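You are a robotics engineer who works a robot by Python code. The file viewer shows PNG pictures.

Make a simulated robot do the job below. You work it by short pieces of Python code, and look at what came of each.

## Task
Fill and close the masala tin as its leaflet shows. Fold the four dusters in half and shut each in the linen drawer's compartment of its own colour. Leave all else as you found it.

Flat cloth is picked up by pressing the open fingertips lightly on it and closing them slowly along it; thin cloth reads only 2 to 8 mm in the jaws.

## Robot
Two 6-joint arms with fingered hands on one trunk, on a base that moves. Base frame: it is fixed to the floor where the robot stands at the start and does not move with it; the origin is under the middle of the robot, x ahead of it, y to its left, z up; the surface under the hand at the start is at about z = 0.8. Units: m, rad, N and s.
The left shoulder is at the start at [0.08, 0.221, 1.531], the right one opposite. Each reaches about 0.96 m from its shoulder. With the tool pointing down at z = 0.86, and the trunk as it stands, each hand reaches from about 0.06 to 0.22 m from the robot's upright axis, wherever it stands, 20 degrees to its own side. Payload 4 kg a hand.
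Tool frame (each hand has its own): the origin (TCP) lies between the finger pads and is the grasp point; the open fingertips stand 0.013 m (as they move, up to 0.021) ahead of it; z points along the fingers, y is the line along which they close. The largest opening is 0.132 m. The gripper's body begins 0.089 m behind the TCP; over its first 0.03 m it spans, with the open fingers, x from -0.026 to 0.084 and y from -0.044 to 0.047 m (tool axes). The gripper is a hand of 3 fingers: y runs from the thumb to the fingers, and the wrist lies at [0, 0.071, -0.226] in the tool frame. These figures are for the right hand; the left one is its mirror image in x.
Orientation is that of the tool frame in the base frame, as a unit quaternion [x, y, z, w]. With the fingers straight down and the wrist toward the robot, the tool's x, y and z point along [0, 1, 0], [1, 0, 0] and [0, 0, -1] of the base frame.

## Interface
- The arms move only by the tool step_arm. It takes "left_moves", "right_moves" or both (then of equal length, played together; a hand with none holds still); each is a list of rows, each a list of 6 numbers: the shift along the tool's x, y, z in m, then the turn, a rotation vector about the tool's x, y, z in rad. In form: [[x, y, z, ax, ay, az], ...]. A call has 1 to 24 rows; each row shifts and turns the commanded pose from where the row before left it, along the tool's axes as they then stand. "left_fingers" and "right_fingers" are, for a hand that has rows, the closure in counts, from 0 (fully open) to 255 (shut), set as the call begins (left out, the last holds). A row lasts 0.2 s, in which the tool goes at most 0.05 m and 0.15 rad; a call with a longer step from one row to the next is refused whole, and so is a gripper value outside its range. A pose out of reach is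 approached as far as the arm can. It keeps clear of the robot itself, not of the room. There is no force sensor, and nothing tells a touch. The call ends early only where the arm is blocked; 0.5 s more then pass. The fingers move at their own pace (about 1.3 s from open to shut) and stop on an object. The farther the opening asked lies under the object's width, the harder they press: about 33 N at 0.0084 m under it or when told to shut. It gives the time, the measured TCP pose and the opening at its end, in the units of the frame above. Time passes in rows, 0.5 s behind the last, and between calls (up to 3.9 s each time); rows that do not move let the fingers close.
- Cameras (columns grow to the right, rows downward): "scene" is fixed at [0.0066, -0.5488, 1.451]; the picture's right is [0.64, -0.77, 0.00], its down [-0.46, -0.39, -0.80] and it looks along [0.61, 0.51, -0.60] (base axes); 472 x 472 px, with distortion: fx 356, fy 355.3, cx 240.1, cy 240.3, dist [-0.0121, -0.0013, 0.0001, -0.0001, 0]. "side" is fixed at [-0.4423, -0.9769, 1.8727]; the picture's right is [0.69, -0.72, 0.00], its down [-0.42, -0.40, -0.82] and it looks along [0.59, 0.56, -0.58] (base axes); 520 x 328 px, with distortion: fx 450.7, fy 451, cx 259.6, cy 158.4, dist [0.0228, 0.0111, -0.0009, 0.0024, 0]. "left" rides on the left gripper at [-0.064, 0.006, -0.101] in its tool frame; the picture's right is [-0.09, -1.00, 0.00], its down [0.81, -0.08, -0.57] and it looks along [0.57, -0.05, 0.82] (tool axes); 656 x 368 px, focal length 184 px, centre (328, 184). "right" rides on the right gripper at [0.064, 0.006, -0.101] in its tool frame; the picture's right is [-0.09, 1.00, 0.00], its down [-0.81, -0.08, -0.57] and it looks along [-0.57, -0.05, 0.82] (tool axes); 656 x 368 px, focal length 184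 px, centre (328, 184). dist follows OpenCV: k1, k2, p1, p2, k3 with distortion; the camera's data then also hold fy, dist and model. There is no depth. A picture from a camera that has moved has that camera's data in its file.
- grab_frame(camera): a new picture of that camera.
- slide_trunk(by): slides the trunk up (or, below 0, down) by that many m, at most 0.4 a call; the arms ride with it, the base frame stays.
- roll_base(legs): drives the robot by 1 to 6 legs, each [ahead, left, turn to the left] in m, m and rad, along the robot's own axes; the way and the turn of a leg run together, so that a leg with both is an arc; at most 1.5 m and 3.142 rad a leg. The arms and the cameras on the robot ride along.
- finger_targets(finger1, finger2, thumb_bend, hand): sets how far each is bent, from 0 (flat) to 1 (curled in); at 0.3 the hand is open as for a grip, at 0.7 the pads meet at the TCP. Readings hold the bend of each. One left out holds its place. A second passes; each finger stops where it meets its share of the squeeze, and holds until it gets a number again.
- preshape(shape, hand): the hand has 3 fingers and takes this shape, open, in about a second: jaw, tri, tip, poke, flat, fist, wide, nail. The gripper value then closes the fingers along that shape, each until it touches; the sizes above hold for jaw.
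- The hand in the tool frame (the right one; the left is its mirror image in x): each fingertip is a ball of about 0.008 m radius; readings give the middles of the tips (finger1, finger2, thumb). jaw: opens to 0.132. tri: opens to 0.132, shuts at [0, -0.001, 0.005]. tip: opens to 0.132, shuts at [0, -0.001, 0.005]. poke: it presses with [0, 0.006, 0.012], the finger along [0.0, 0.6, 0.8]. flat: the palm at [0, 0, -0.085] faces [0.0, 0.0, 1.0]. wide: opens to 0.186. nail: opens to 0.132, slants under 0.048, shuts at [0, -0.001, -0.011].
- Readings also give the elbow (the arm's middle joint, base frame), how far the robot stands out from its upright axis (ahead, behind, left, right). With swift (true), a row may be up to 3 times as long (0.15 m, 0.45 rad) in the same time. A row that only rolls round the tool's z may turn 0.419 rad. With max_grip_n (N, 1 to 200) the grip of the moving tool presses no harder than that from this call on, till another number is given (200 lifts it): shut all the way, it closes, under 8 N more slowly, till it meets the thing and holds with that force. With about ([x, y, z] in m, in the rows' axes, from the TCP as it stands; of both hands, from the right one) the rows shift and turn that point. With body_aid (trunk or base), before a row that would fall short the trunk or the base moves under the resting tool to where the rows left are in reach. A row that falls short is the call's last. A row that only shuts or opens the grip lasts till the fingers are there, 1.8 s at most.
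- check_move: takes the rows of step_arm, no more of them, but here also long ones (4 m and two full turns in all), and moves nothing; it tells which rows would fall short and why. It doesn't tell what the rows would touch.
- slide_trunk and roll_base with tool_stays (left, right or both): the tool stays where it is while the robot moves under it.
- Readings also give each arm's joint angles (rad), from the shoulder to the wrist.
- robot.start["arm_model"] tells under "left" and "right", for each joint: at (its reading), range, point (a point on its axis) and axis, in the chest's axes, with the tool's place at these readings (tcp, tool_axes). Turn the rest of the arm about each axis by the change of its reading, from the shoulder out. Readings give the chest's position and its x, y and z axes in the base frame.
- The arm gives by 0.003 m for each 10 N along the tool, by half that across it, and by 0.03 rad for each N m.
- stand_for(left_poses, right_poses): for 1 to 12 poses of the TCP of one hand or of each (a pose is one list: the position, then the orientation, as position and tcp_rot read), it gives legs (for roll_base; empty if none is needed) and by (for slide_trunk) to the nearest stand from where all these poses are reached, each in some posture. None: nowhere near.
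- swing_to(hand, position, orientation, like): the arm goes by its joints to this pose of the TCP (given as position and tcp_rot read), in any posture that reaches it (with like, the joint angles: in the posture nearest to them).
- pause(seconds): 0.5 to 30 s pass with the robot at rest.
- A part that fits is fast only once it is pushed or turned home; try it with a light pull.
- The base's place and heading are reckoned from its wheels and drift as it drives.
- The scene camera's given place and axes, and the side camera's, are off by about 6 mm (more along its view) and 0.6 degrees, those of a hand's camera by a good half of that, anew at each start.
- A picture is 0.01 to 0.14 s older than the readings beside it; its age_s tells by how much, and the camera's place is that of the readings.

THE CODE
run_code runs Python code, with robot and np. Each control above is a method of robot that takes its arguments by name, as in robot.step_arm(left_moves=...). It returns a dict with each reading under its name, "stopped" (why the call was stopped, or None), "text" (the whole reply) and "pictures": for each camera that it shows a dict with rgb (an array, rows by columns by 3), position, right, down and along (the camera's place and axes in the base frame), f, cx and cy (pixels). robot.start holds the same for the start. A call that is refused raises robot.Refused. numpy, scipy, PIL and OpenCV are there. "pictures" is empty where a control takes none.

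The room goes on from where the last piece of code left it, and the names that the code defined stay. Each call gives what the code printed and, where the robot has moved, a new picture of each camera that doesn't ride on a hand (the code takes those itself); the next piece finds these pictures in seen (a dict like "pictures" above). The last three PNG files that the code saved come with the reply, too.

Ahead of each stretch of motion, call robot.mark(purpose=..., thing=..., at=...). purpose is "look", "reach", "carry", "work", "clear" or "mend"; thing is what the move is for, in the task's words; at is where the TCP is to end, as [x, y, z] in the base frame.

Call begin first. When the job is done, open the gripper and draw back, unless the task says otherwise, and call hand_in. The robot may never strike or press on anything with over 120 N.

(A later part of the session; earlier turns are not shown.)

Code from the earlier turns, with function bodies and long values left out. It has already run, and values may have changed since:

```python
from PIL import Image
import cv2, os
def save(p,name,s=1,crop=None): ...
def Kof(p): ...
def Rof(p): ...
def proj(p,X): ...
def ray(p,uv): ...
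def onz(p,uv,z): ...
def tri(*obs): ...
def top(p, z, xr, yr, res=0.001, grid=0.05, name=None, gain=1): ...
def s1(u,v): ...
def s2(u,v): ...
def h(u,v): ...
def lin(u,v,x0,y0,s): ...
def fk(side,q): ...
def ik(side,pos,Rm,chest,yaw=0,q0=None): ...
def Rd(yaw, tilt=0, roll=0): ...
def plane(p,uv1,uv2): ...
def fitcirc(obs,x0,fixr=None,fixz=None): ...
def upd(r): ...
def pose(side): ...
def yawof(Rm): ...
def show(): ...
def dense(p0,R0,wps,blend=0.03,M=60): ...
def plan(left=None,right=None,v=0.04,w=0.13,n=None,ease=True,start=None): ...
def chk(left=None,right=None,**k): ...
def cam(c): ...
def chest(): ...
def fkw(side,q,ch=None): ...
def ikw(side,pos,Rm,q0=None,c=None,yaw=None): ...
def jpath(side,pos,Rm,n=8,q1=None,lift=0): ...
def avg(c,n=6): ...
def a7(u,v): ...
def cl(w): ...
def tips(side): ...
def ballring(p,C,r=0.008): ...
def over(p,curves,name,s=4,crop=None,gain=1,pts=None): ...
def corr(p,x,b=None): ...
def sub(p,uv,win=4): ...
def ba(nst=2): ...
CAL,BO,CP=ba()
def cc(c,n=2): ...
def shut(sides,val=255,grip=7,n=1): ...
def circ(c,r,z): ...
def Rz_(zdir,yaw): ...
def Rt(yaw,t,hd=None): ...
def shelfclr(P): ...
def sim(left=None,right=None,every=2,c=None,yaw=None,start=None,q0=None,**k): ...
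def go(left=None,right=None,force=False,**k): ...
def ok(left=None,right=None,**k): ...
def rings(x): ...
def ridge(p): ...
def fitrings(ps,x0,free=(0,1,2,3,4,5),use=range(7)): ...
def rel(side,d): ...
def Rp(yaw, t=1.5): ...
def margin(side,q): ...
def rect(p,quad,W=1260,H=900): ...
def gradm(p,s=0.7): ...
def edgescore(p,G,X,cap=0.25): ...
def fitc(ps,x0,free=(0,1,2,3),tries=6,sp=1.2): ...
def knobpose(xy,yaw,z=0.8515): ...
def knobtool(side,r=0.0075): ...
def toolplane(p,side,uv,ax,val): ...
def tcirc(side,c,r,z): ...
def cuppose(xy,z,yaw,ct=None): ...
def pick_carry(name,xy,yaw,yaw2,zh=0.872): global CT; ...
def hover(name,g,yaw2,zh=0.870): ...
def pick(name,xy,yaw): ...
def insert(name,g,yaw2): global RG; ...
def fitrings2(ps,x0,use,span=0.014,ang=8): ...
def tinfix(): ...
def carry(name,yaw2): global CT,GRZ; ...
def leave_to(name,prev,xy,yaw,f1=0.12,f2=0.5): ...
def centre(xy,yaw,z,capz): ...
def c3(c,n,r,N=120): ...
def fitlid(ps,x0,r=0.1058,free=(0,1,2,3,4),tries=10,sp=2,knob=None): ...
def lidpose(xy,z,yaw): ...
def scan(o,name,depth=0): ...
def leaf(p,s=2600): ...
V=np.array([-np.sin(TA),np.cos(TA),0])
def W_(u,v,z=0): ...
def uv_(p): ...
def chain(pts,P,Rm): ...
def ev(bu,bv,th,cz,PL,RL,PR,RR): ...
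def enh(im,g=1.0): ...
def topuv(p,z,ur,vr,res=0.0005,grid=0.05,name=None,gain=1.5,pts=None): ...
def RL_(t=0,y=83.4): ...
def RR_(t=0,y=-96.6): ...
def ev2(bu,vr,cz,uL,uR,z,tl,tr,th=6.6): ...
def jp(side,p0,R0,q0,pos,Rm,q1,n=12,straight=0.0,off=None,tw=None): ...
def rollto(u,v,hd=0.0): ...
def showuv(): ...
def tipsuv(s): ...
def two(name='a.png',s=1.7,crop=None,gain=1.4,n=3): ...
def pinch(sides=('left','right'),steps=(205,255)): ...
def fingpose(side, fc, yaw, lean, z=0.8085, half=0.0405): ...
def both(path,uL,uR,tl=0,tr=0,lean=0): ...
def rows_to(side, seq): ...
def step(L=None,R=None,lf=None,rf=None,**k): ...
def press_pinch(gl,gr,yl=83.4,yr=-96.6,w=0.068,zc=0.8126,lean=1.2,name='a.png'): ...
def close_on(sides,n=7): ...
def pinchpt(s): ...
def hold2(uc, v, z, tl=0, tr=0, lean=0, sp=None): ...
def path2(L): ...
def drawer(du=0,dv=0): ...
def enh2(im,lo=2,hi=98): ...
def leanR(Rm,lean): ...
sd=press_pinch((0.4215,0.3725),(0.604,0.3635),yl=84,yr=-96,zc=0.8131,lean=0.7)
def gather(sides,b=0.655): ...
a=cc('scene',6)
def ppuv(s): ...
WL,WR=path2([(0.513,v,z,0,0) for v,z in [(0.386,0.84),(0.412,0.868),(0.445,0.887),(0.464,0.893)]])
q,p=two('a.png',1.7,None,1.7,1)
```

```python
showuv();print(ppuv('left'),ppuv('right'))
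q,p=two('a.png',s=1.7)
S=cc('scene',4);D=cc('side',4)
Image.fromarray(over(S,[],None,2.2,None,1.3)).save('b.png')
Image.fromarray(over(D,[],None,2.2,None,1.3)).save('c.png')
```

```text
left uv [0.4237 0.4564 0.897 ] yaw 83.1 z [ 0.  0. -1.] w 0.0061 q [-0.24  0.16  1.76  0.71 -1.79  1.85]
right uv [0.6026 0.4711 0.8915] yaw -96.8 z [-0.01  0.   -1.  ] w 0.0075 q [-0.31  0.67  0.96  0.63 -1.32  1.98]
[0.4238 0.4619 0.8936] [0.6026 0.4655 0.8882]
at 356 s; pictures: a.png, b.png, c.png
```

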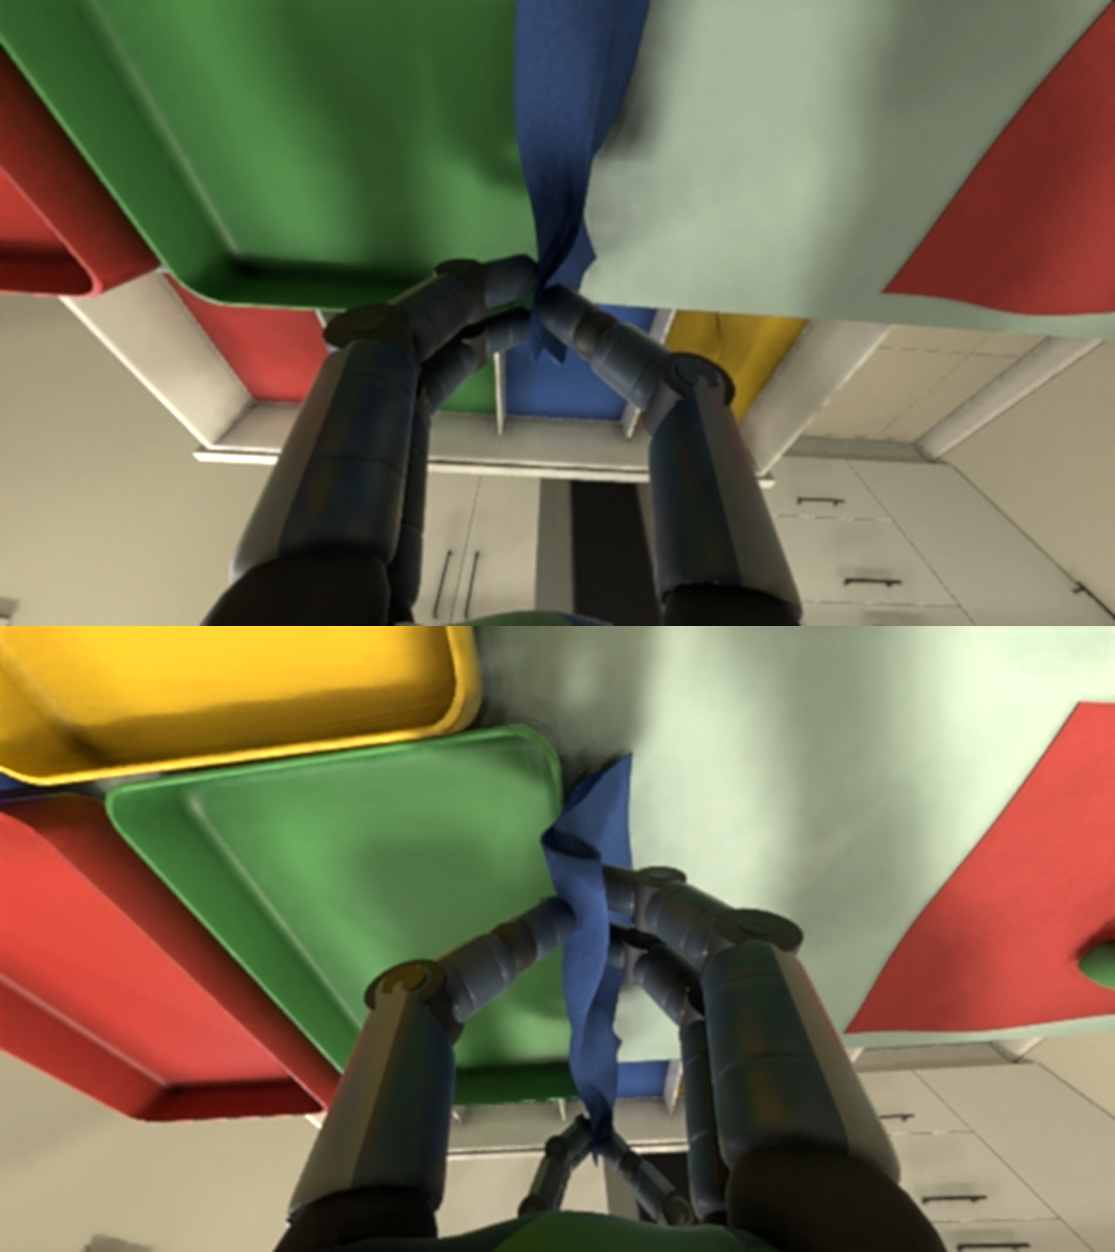

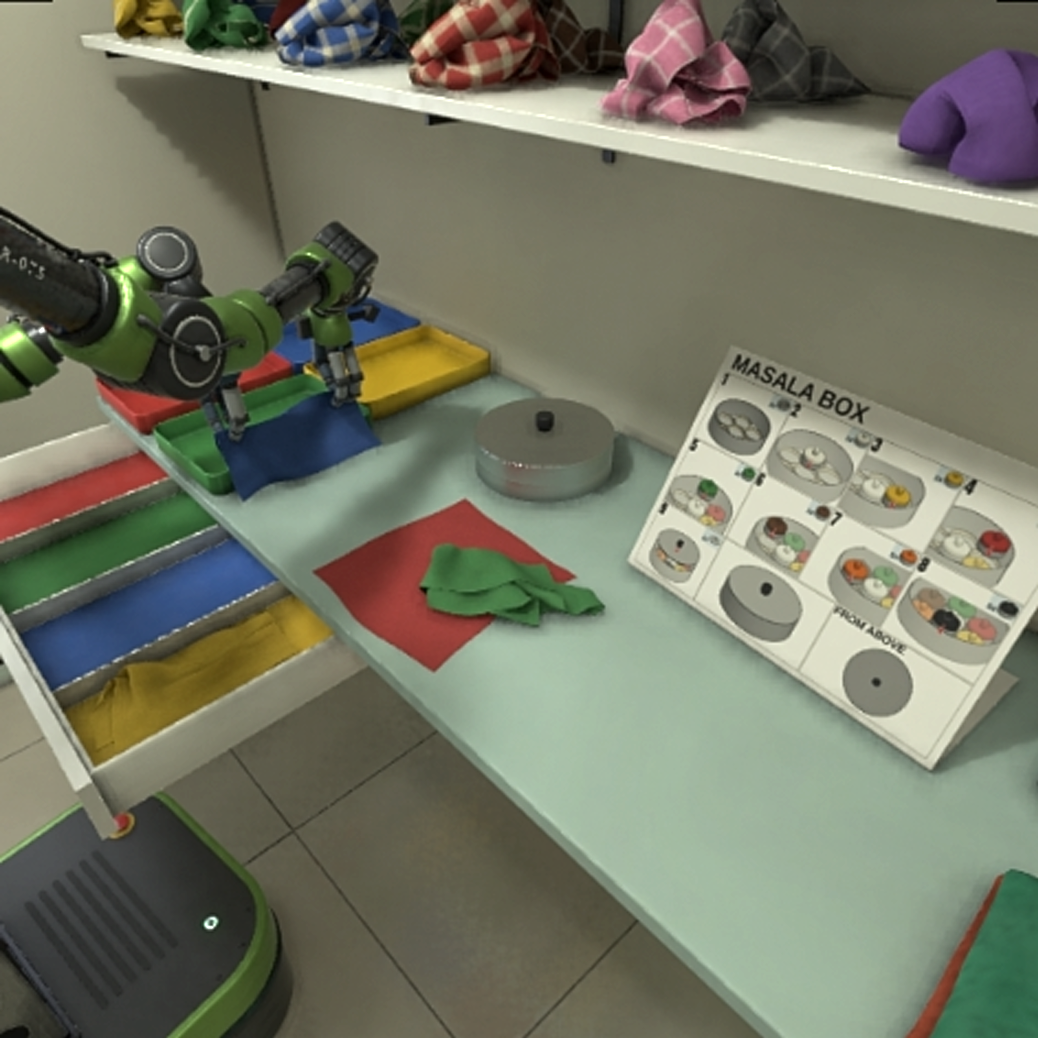

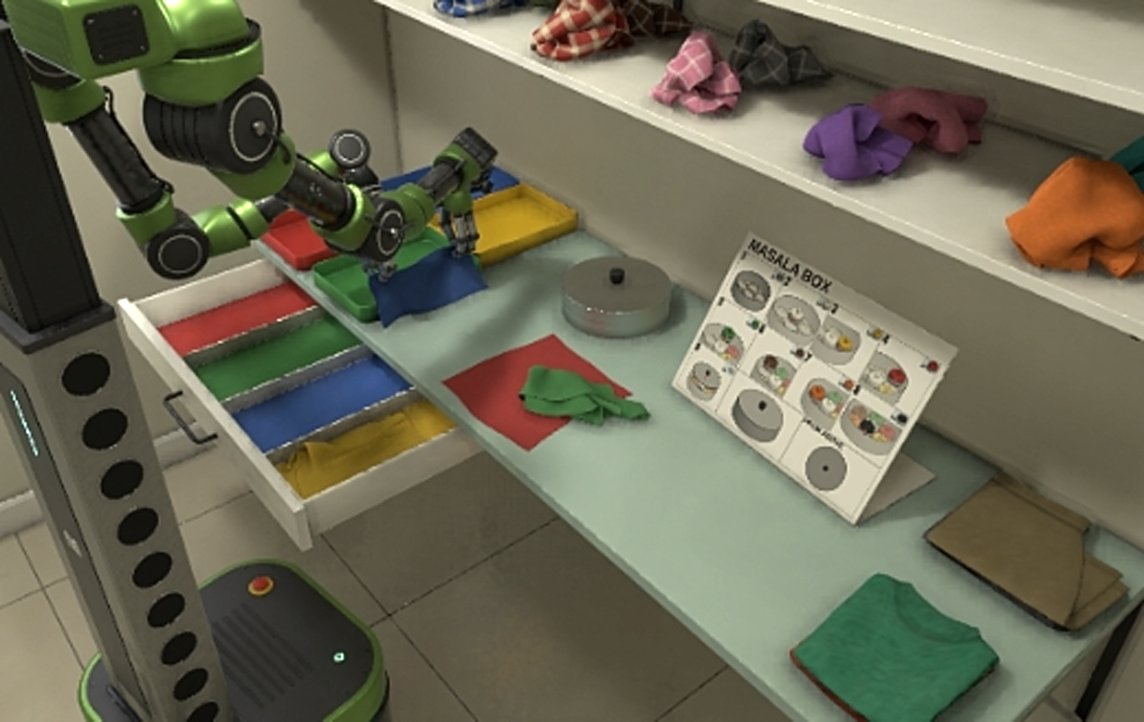

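```python
S0=S;q0,p0=q,p
robot.mark(purpose='mend',thing='blue duster',at=[float(x) for x in W_(0.424,0.468,0.907)])
step([W_(0,0.002,0.006),W_(0,0.002,0.006)],[W_(0,0.002,0.006),W_(0,0.002,0.006)])
showuv()
q,p=two('a.png',s=1.7)
S=cc('scene',4)
def crop(p,box,s=5,g=1.4):
    im=p['rgb'][box[1]:box[3],box[0]:box[2]].astype(float)*g
    return cv2.resize(np.clip(im,0,255).astype(np.uint8),None,fx=s,fy=s,interpolation=cv2.INTER_CUBIC)
box=(35,140,235,250)
Image.fromarray(np.vstack([crop(S0,box),crop(S,box)])).save('b.png')
```

```text
left uv [0.4244 0.4624 0.9083] yaw 83.1 z [ 0.  0. -1.] w 0.0061 q [-0.22  0.17  1.79  0.72 -1.82  1.87]
right uv [0.6031 0.474  0.9031] yaw -96.7 z [-0.01  0.   -1.  ] w 0.0074 q [-0.32  0.68  0.99  0.63 -1.35  2.  ]
at 358 s; pictures: scene, side, a.png, b.png
```

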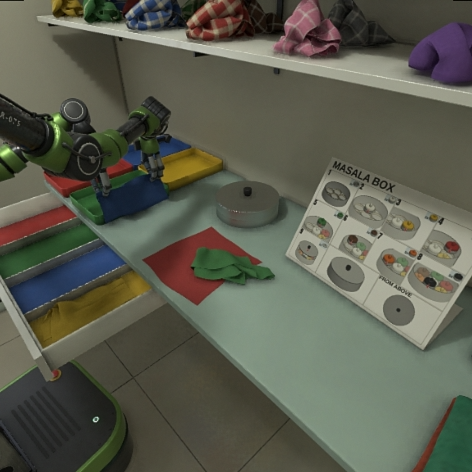

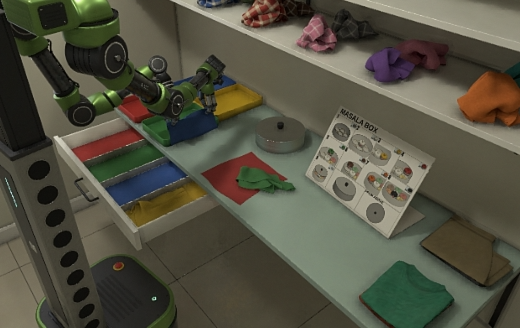

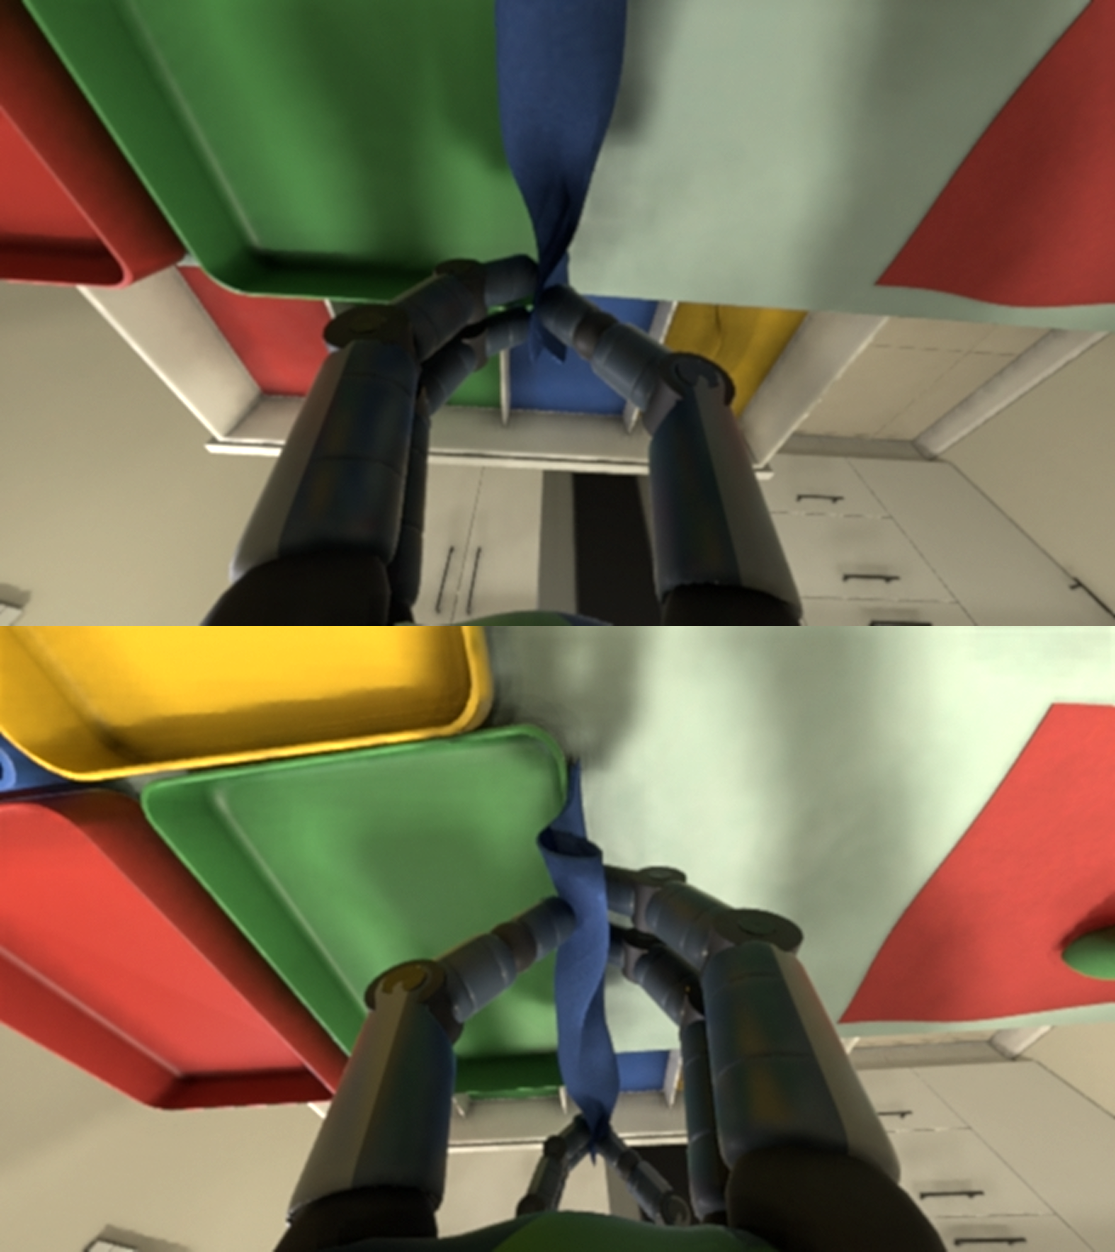

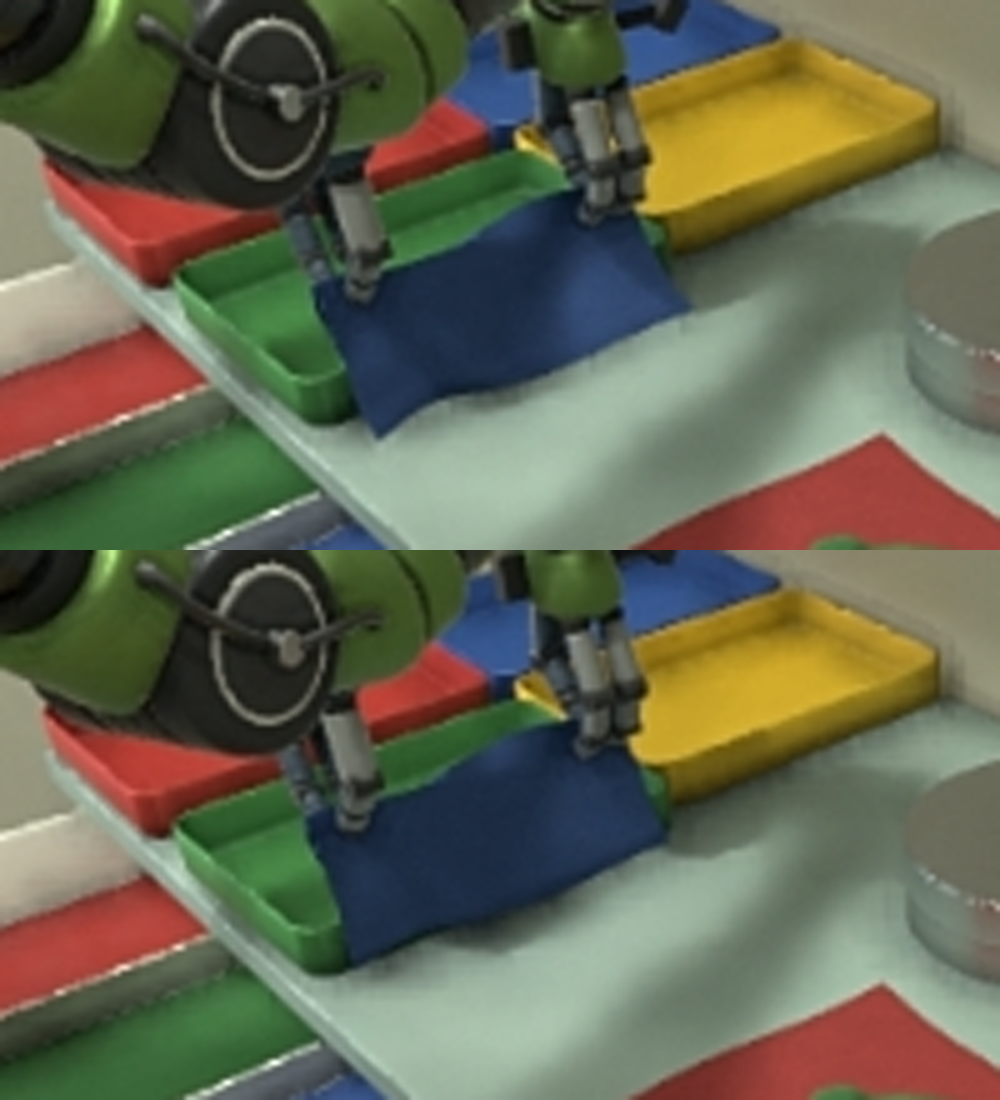

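```python
S1=S
robot.mark(purpose='mend',thing='blue duster',at=[float(x) for x in W_(0.424,0.463,0.922)])
step([W_(0,0.0,0.007),W_(0,0.0,0.007)],[W_(0,0.0,0.007),W_(0,0.0,0.007)])
showuv()
q,p=two('a.png',s=1.7)
S=cc('scene',4)
Image.fromarray(np.vstack([crop(S1,box),crop(S,box)])).save('b.png')
```

```text
left uv [0.4249 0.4633 0.9213] yaw 83.1 z [ 0.  0. -1.] w 0.006 q [-0.22  0.18  1.81  0.73 -1.85  1.89]
right uv [0.6017 0.4739 0.9181] yaw -96.8 z [-0.01  0.   -1.  ] w 0.0074 q [-0.32  0.67  1.03  0.62 -1.38  2.03]
at 359 s; pictures: scene, side, a.png, b.png
```

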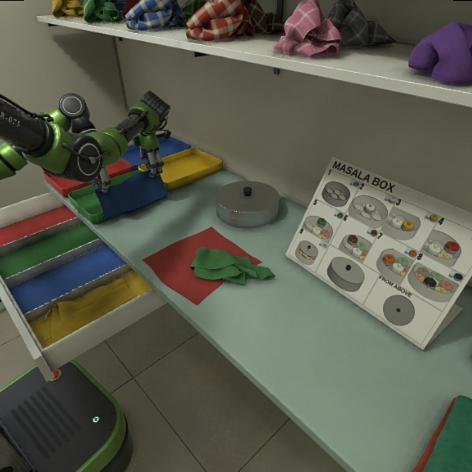

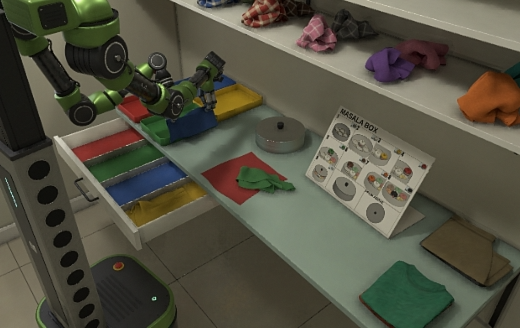

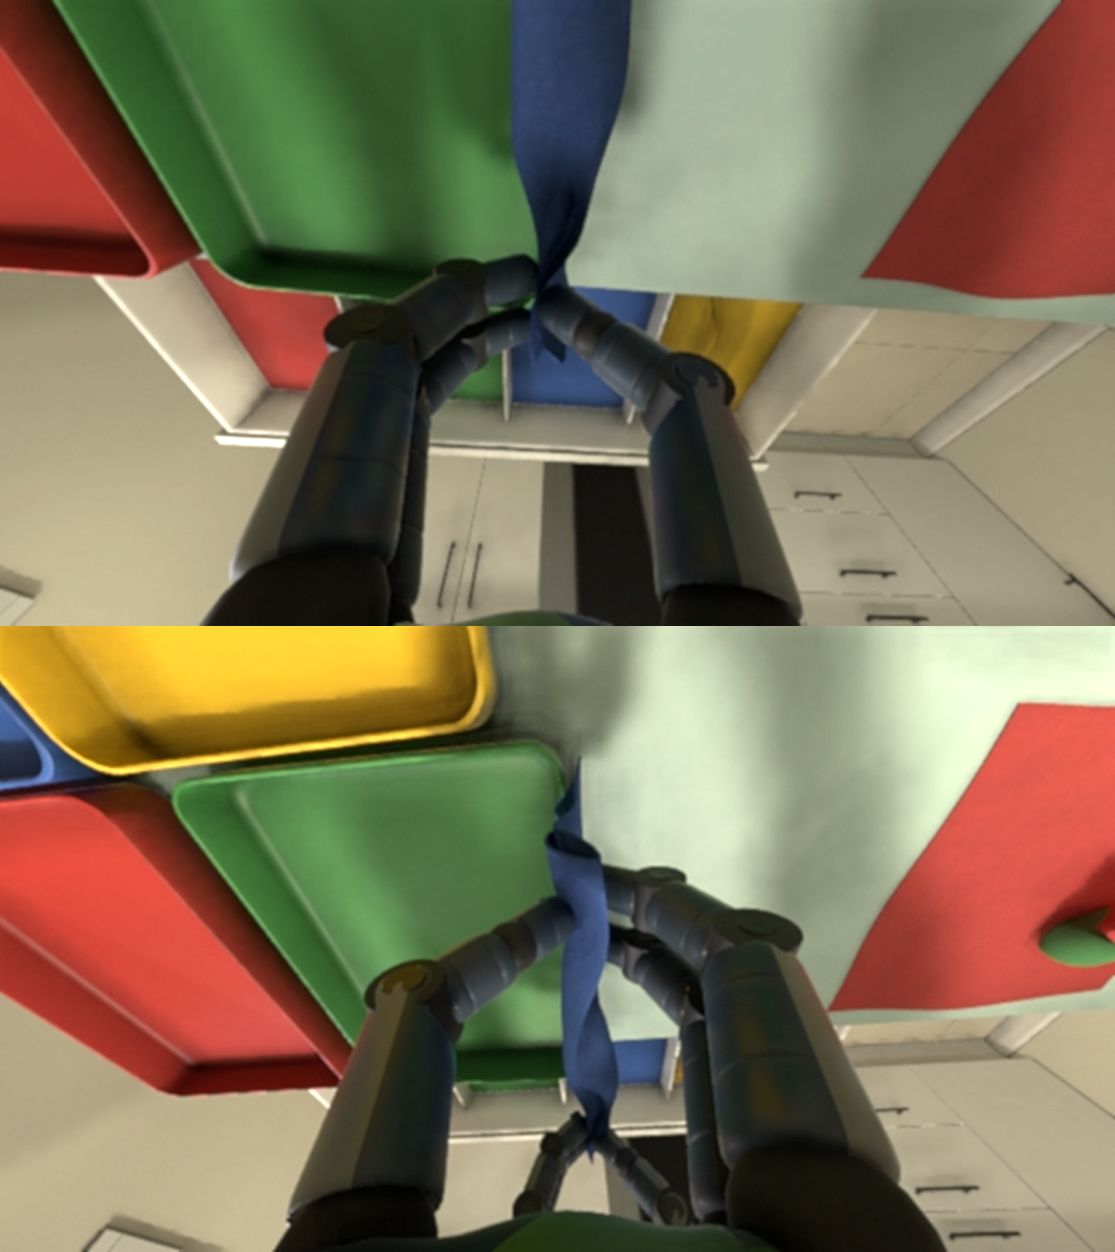

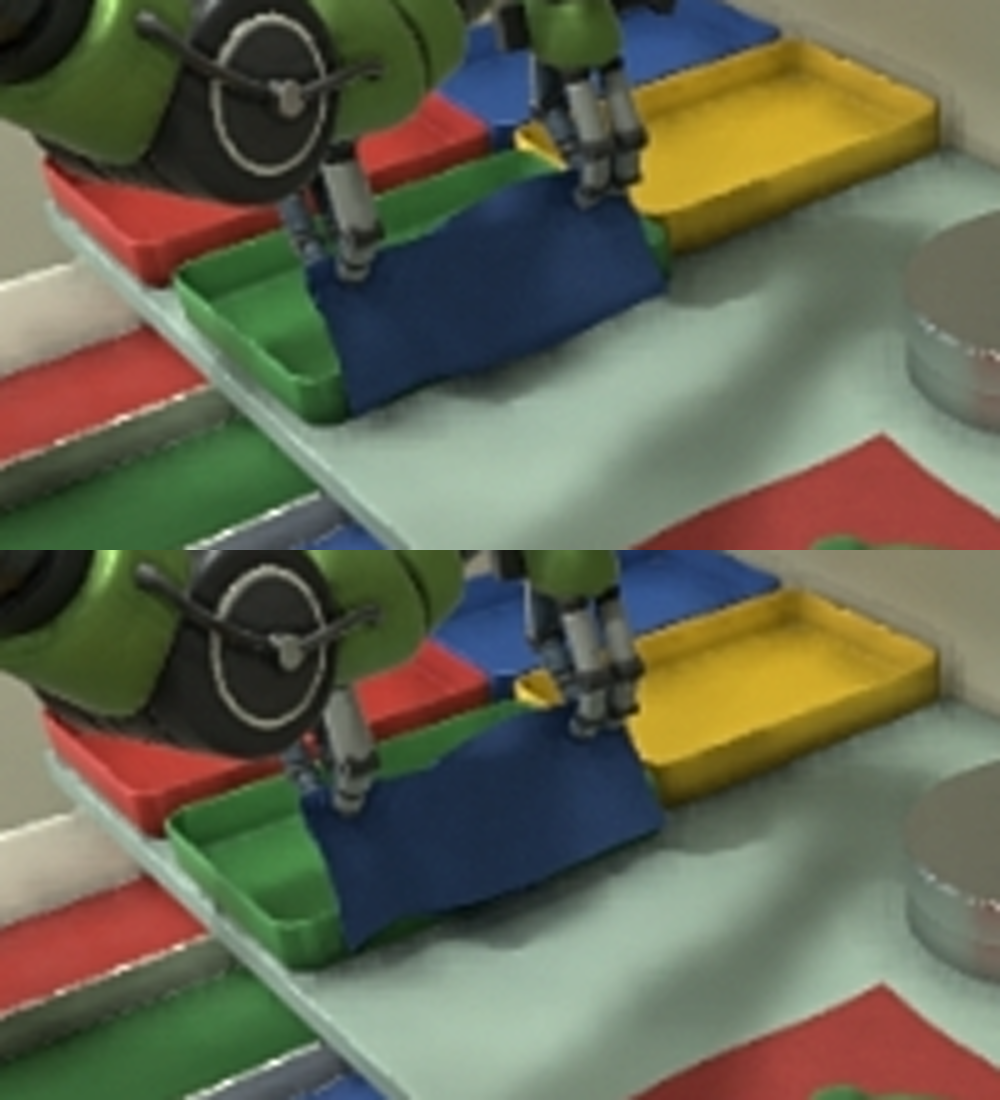

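```python
S=cc('scene',10);D=cc('side',10)
box2=(55,165,185,240)
Image.fromarray(np.vstack([crop(S1,box2,8,1.9),crop(S,box2,8,1.9)])).save('b.png')
Image.fromarray(np.vstack([crop(CP['S'],box2,8,1.9),crop(D,(125,90,255,165),8,1.9)])).save('c.png')
q,p=cc('left',6),cc('right',6)
Image.fromarray(np.vstack([crop(q,(200,0,460,200),4,2.2)[:640],crop(p,(220,40,480,200),4,1.8)])).save('a.png')
```

```text
at 359 s; pictures: b.png, c.png, a.png
```

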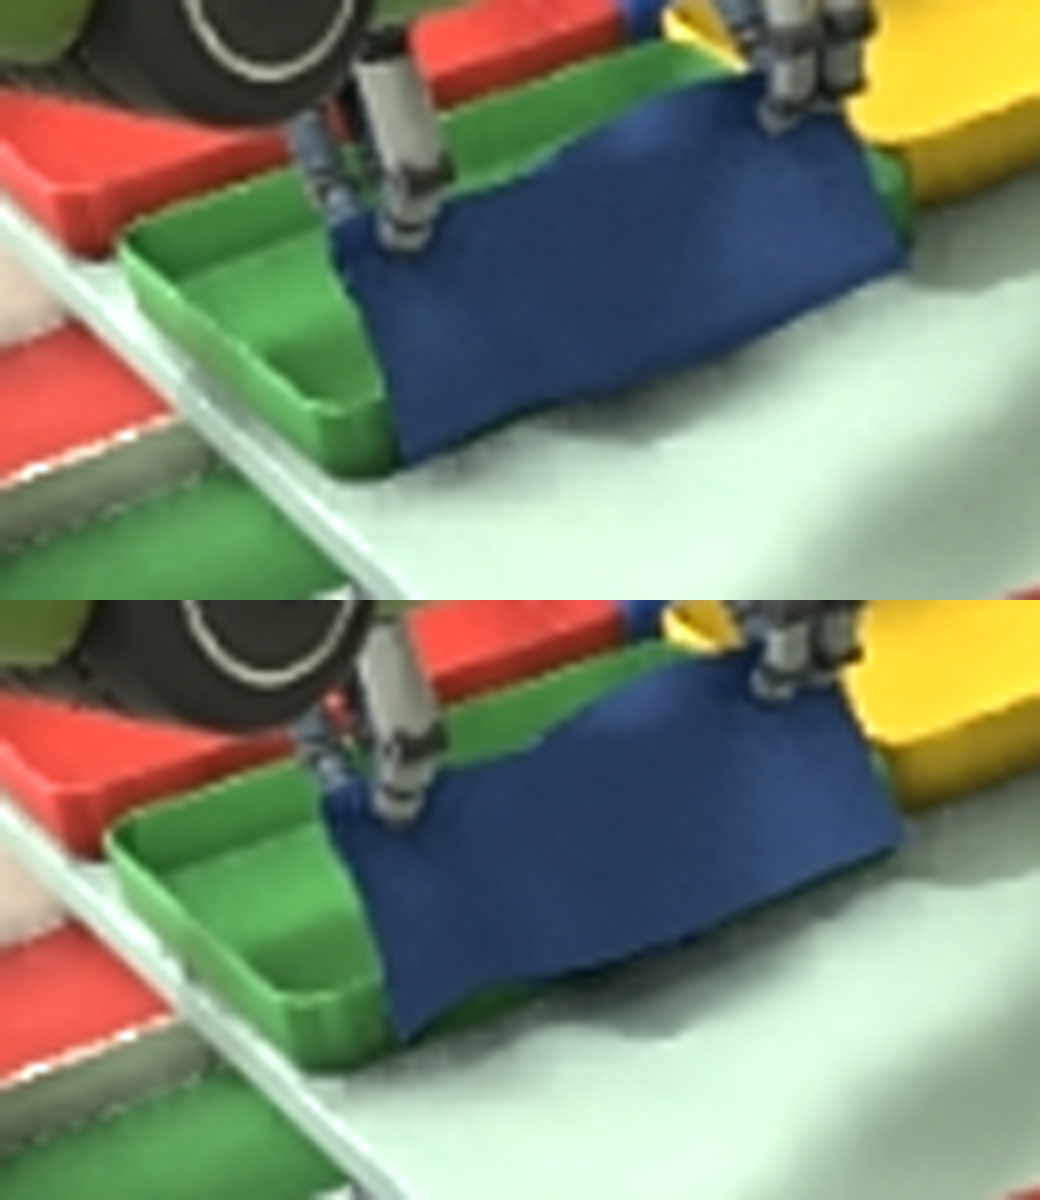

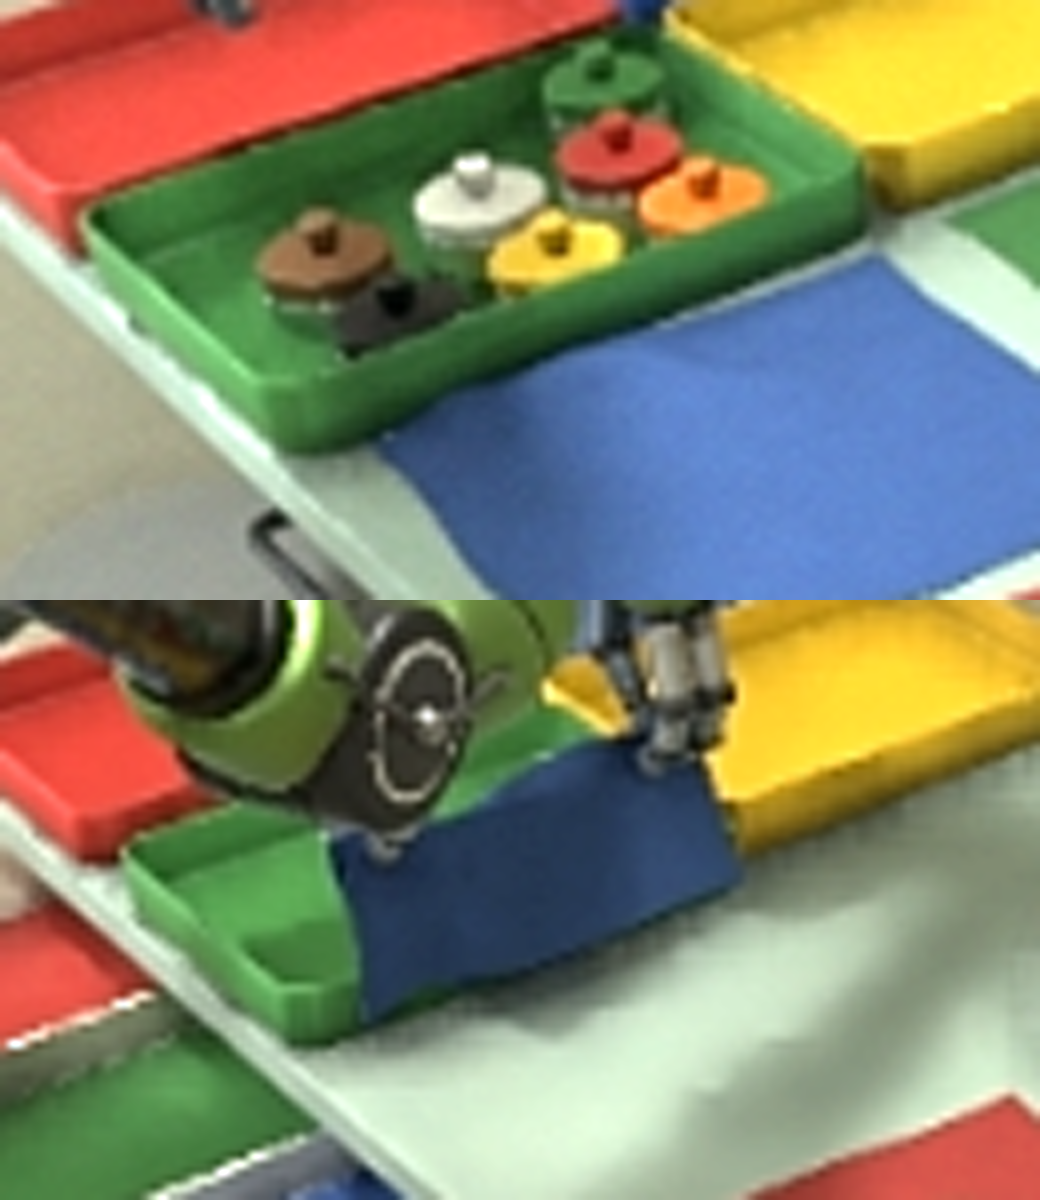

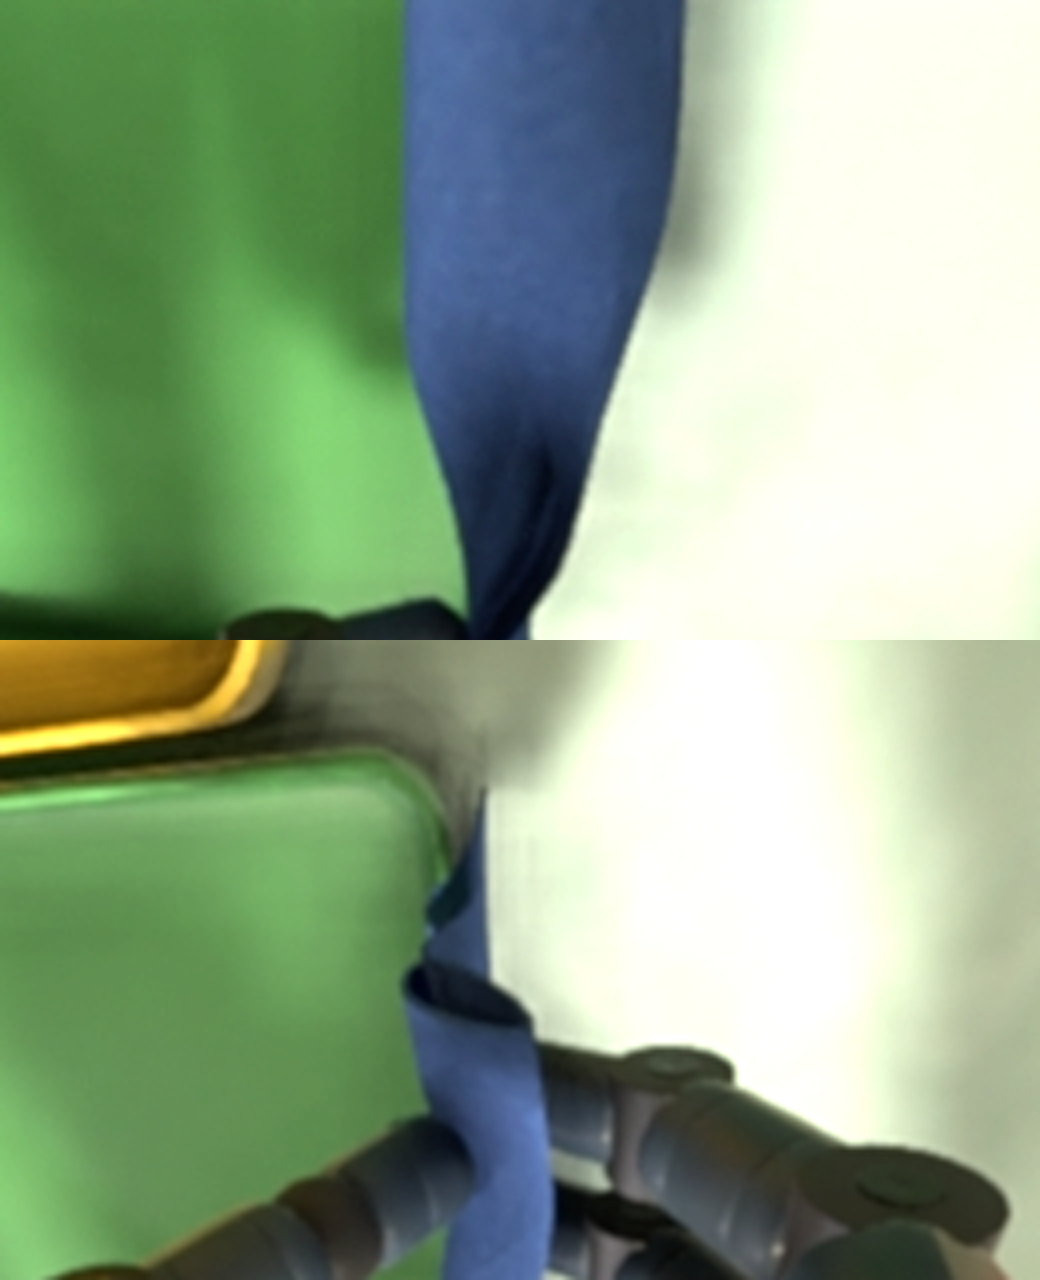

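```python
S2=S
robot.mark(purpose='mend',thing='blue duster',at=[float(x) for x in W_(0.427,0.463,0.93)])
step([W_(0.001,0.0,0.0045)]*2,[W_(0.001,0.0,0.0045)]*2)
showuv()
q,p=two('a.png',s=1.7)
S=cc('scene',10)
Image.fromarray(np.vstack([crop(S2,box2,8,1.9),crop(S,box2,8,1.9)])).save('b.png')
```

```text
left uv [0.4277 0.4635 0.9312] yaw 83.1 z [ 0.  0. -1.] w 0.006 q [-0.22  0.19  1.83  0.73 -1.87  1.91]
right uv [0.606  0.4739 0.9268] yaw -96.8 z [-0.01  0.   -1.  ] w 0.0074 q [-0.32  0.68  1.04  0.62 -1.4   2.04]
at 360 s; pictures: scene, side, a.png, b.png
```

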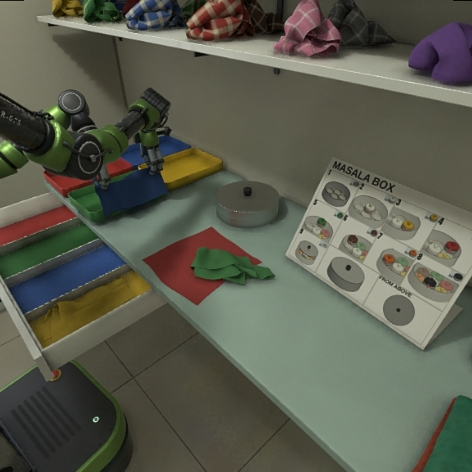

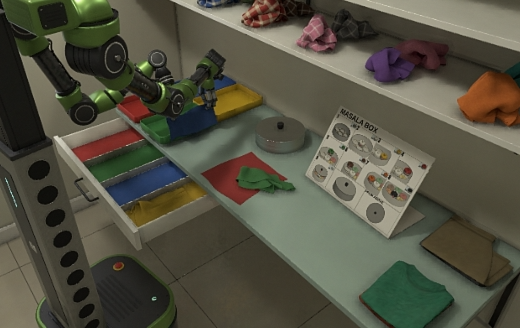

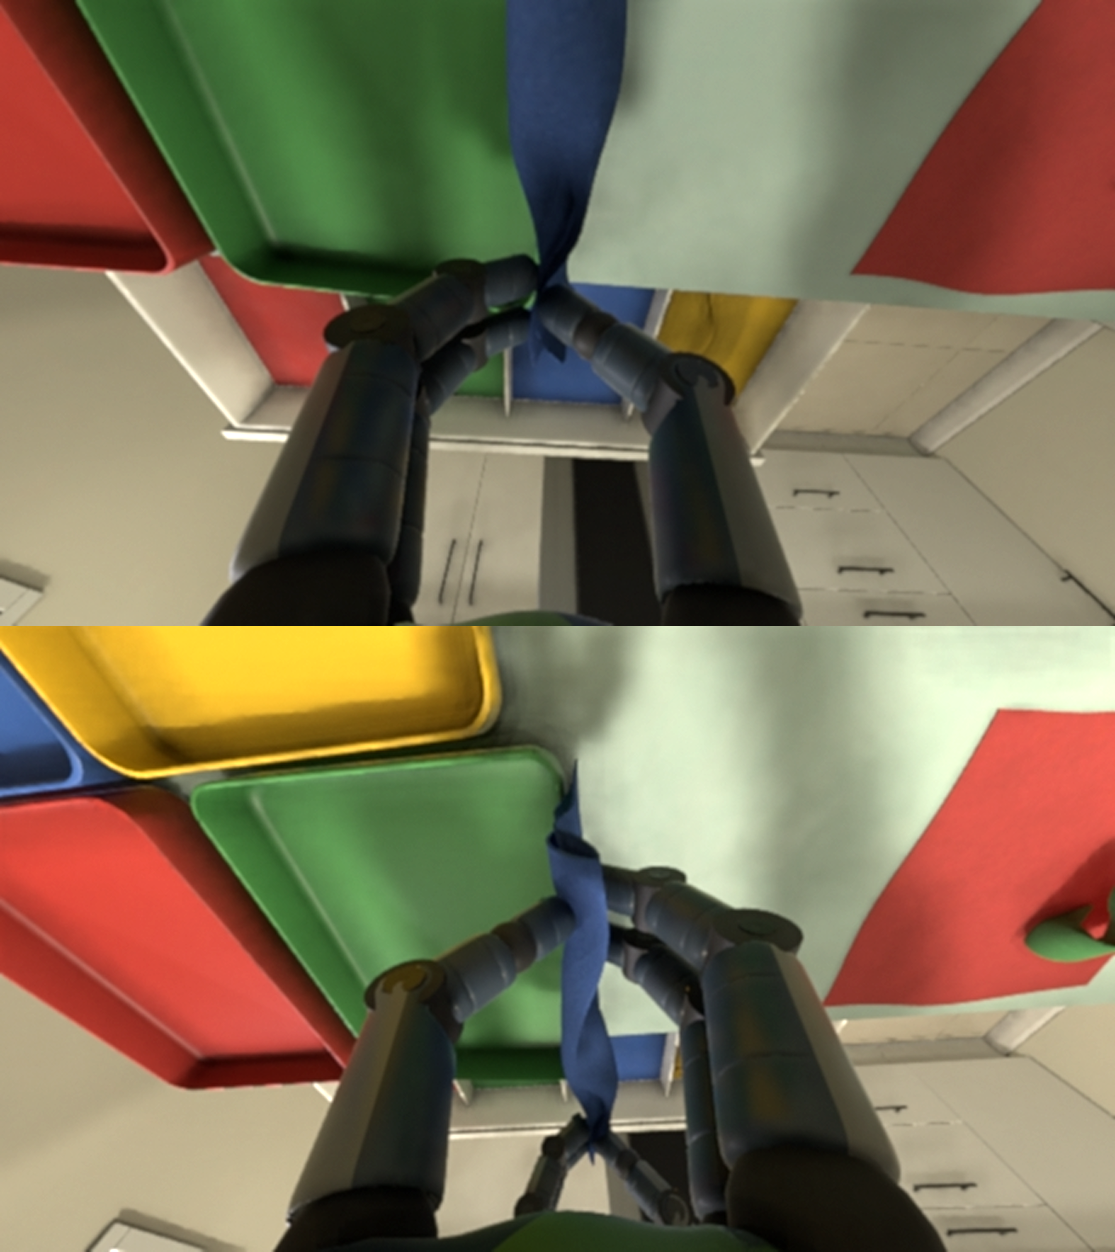

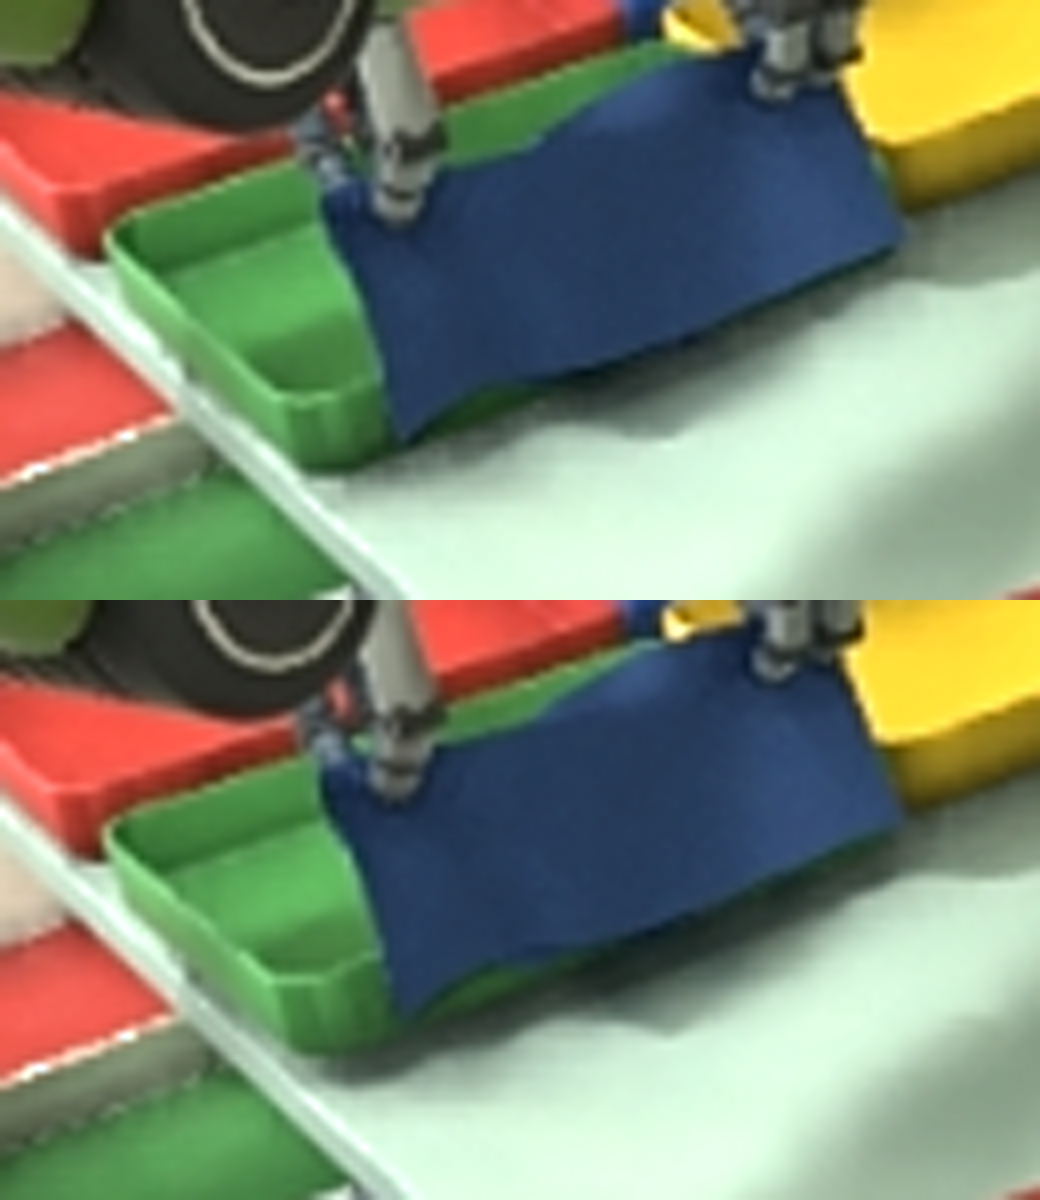

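```python
S3=S;q3,p3=cc('left',6),cc('right',6)
upd(robot.pause(seconds=8))
S=cc('scene',10);q,p=cc('left',6),cc('right',6)
Image.fromarray(np.vstack([crop(S3,box2,8,1.9),crop(S,box2,8,1.9)])).save('b.png')
d=np.abs(p['rgb'].astype(float)-p3['rgb']).mean(2);d2=np.abs(q['rgb'].astype(float)-q3['rgb']).mean(2)
Image.fromarray(np.clip(np.vstack([d2,d])*8,0,255).astype(np.uint8)).save('a.png')
Image.fromarray(crop(S,(95,190,165,228),15,3.0)).save('c.png')
```

```text
at 368 s; pictures: scene, side, b.png, a.png, c.png
```

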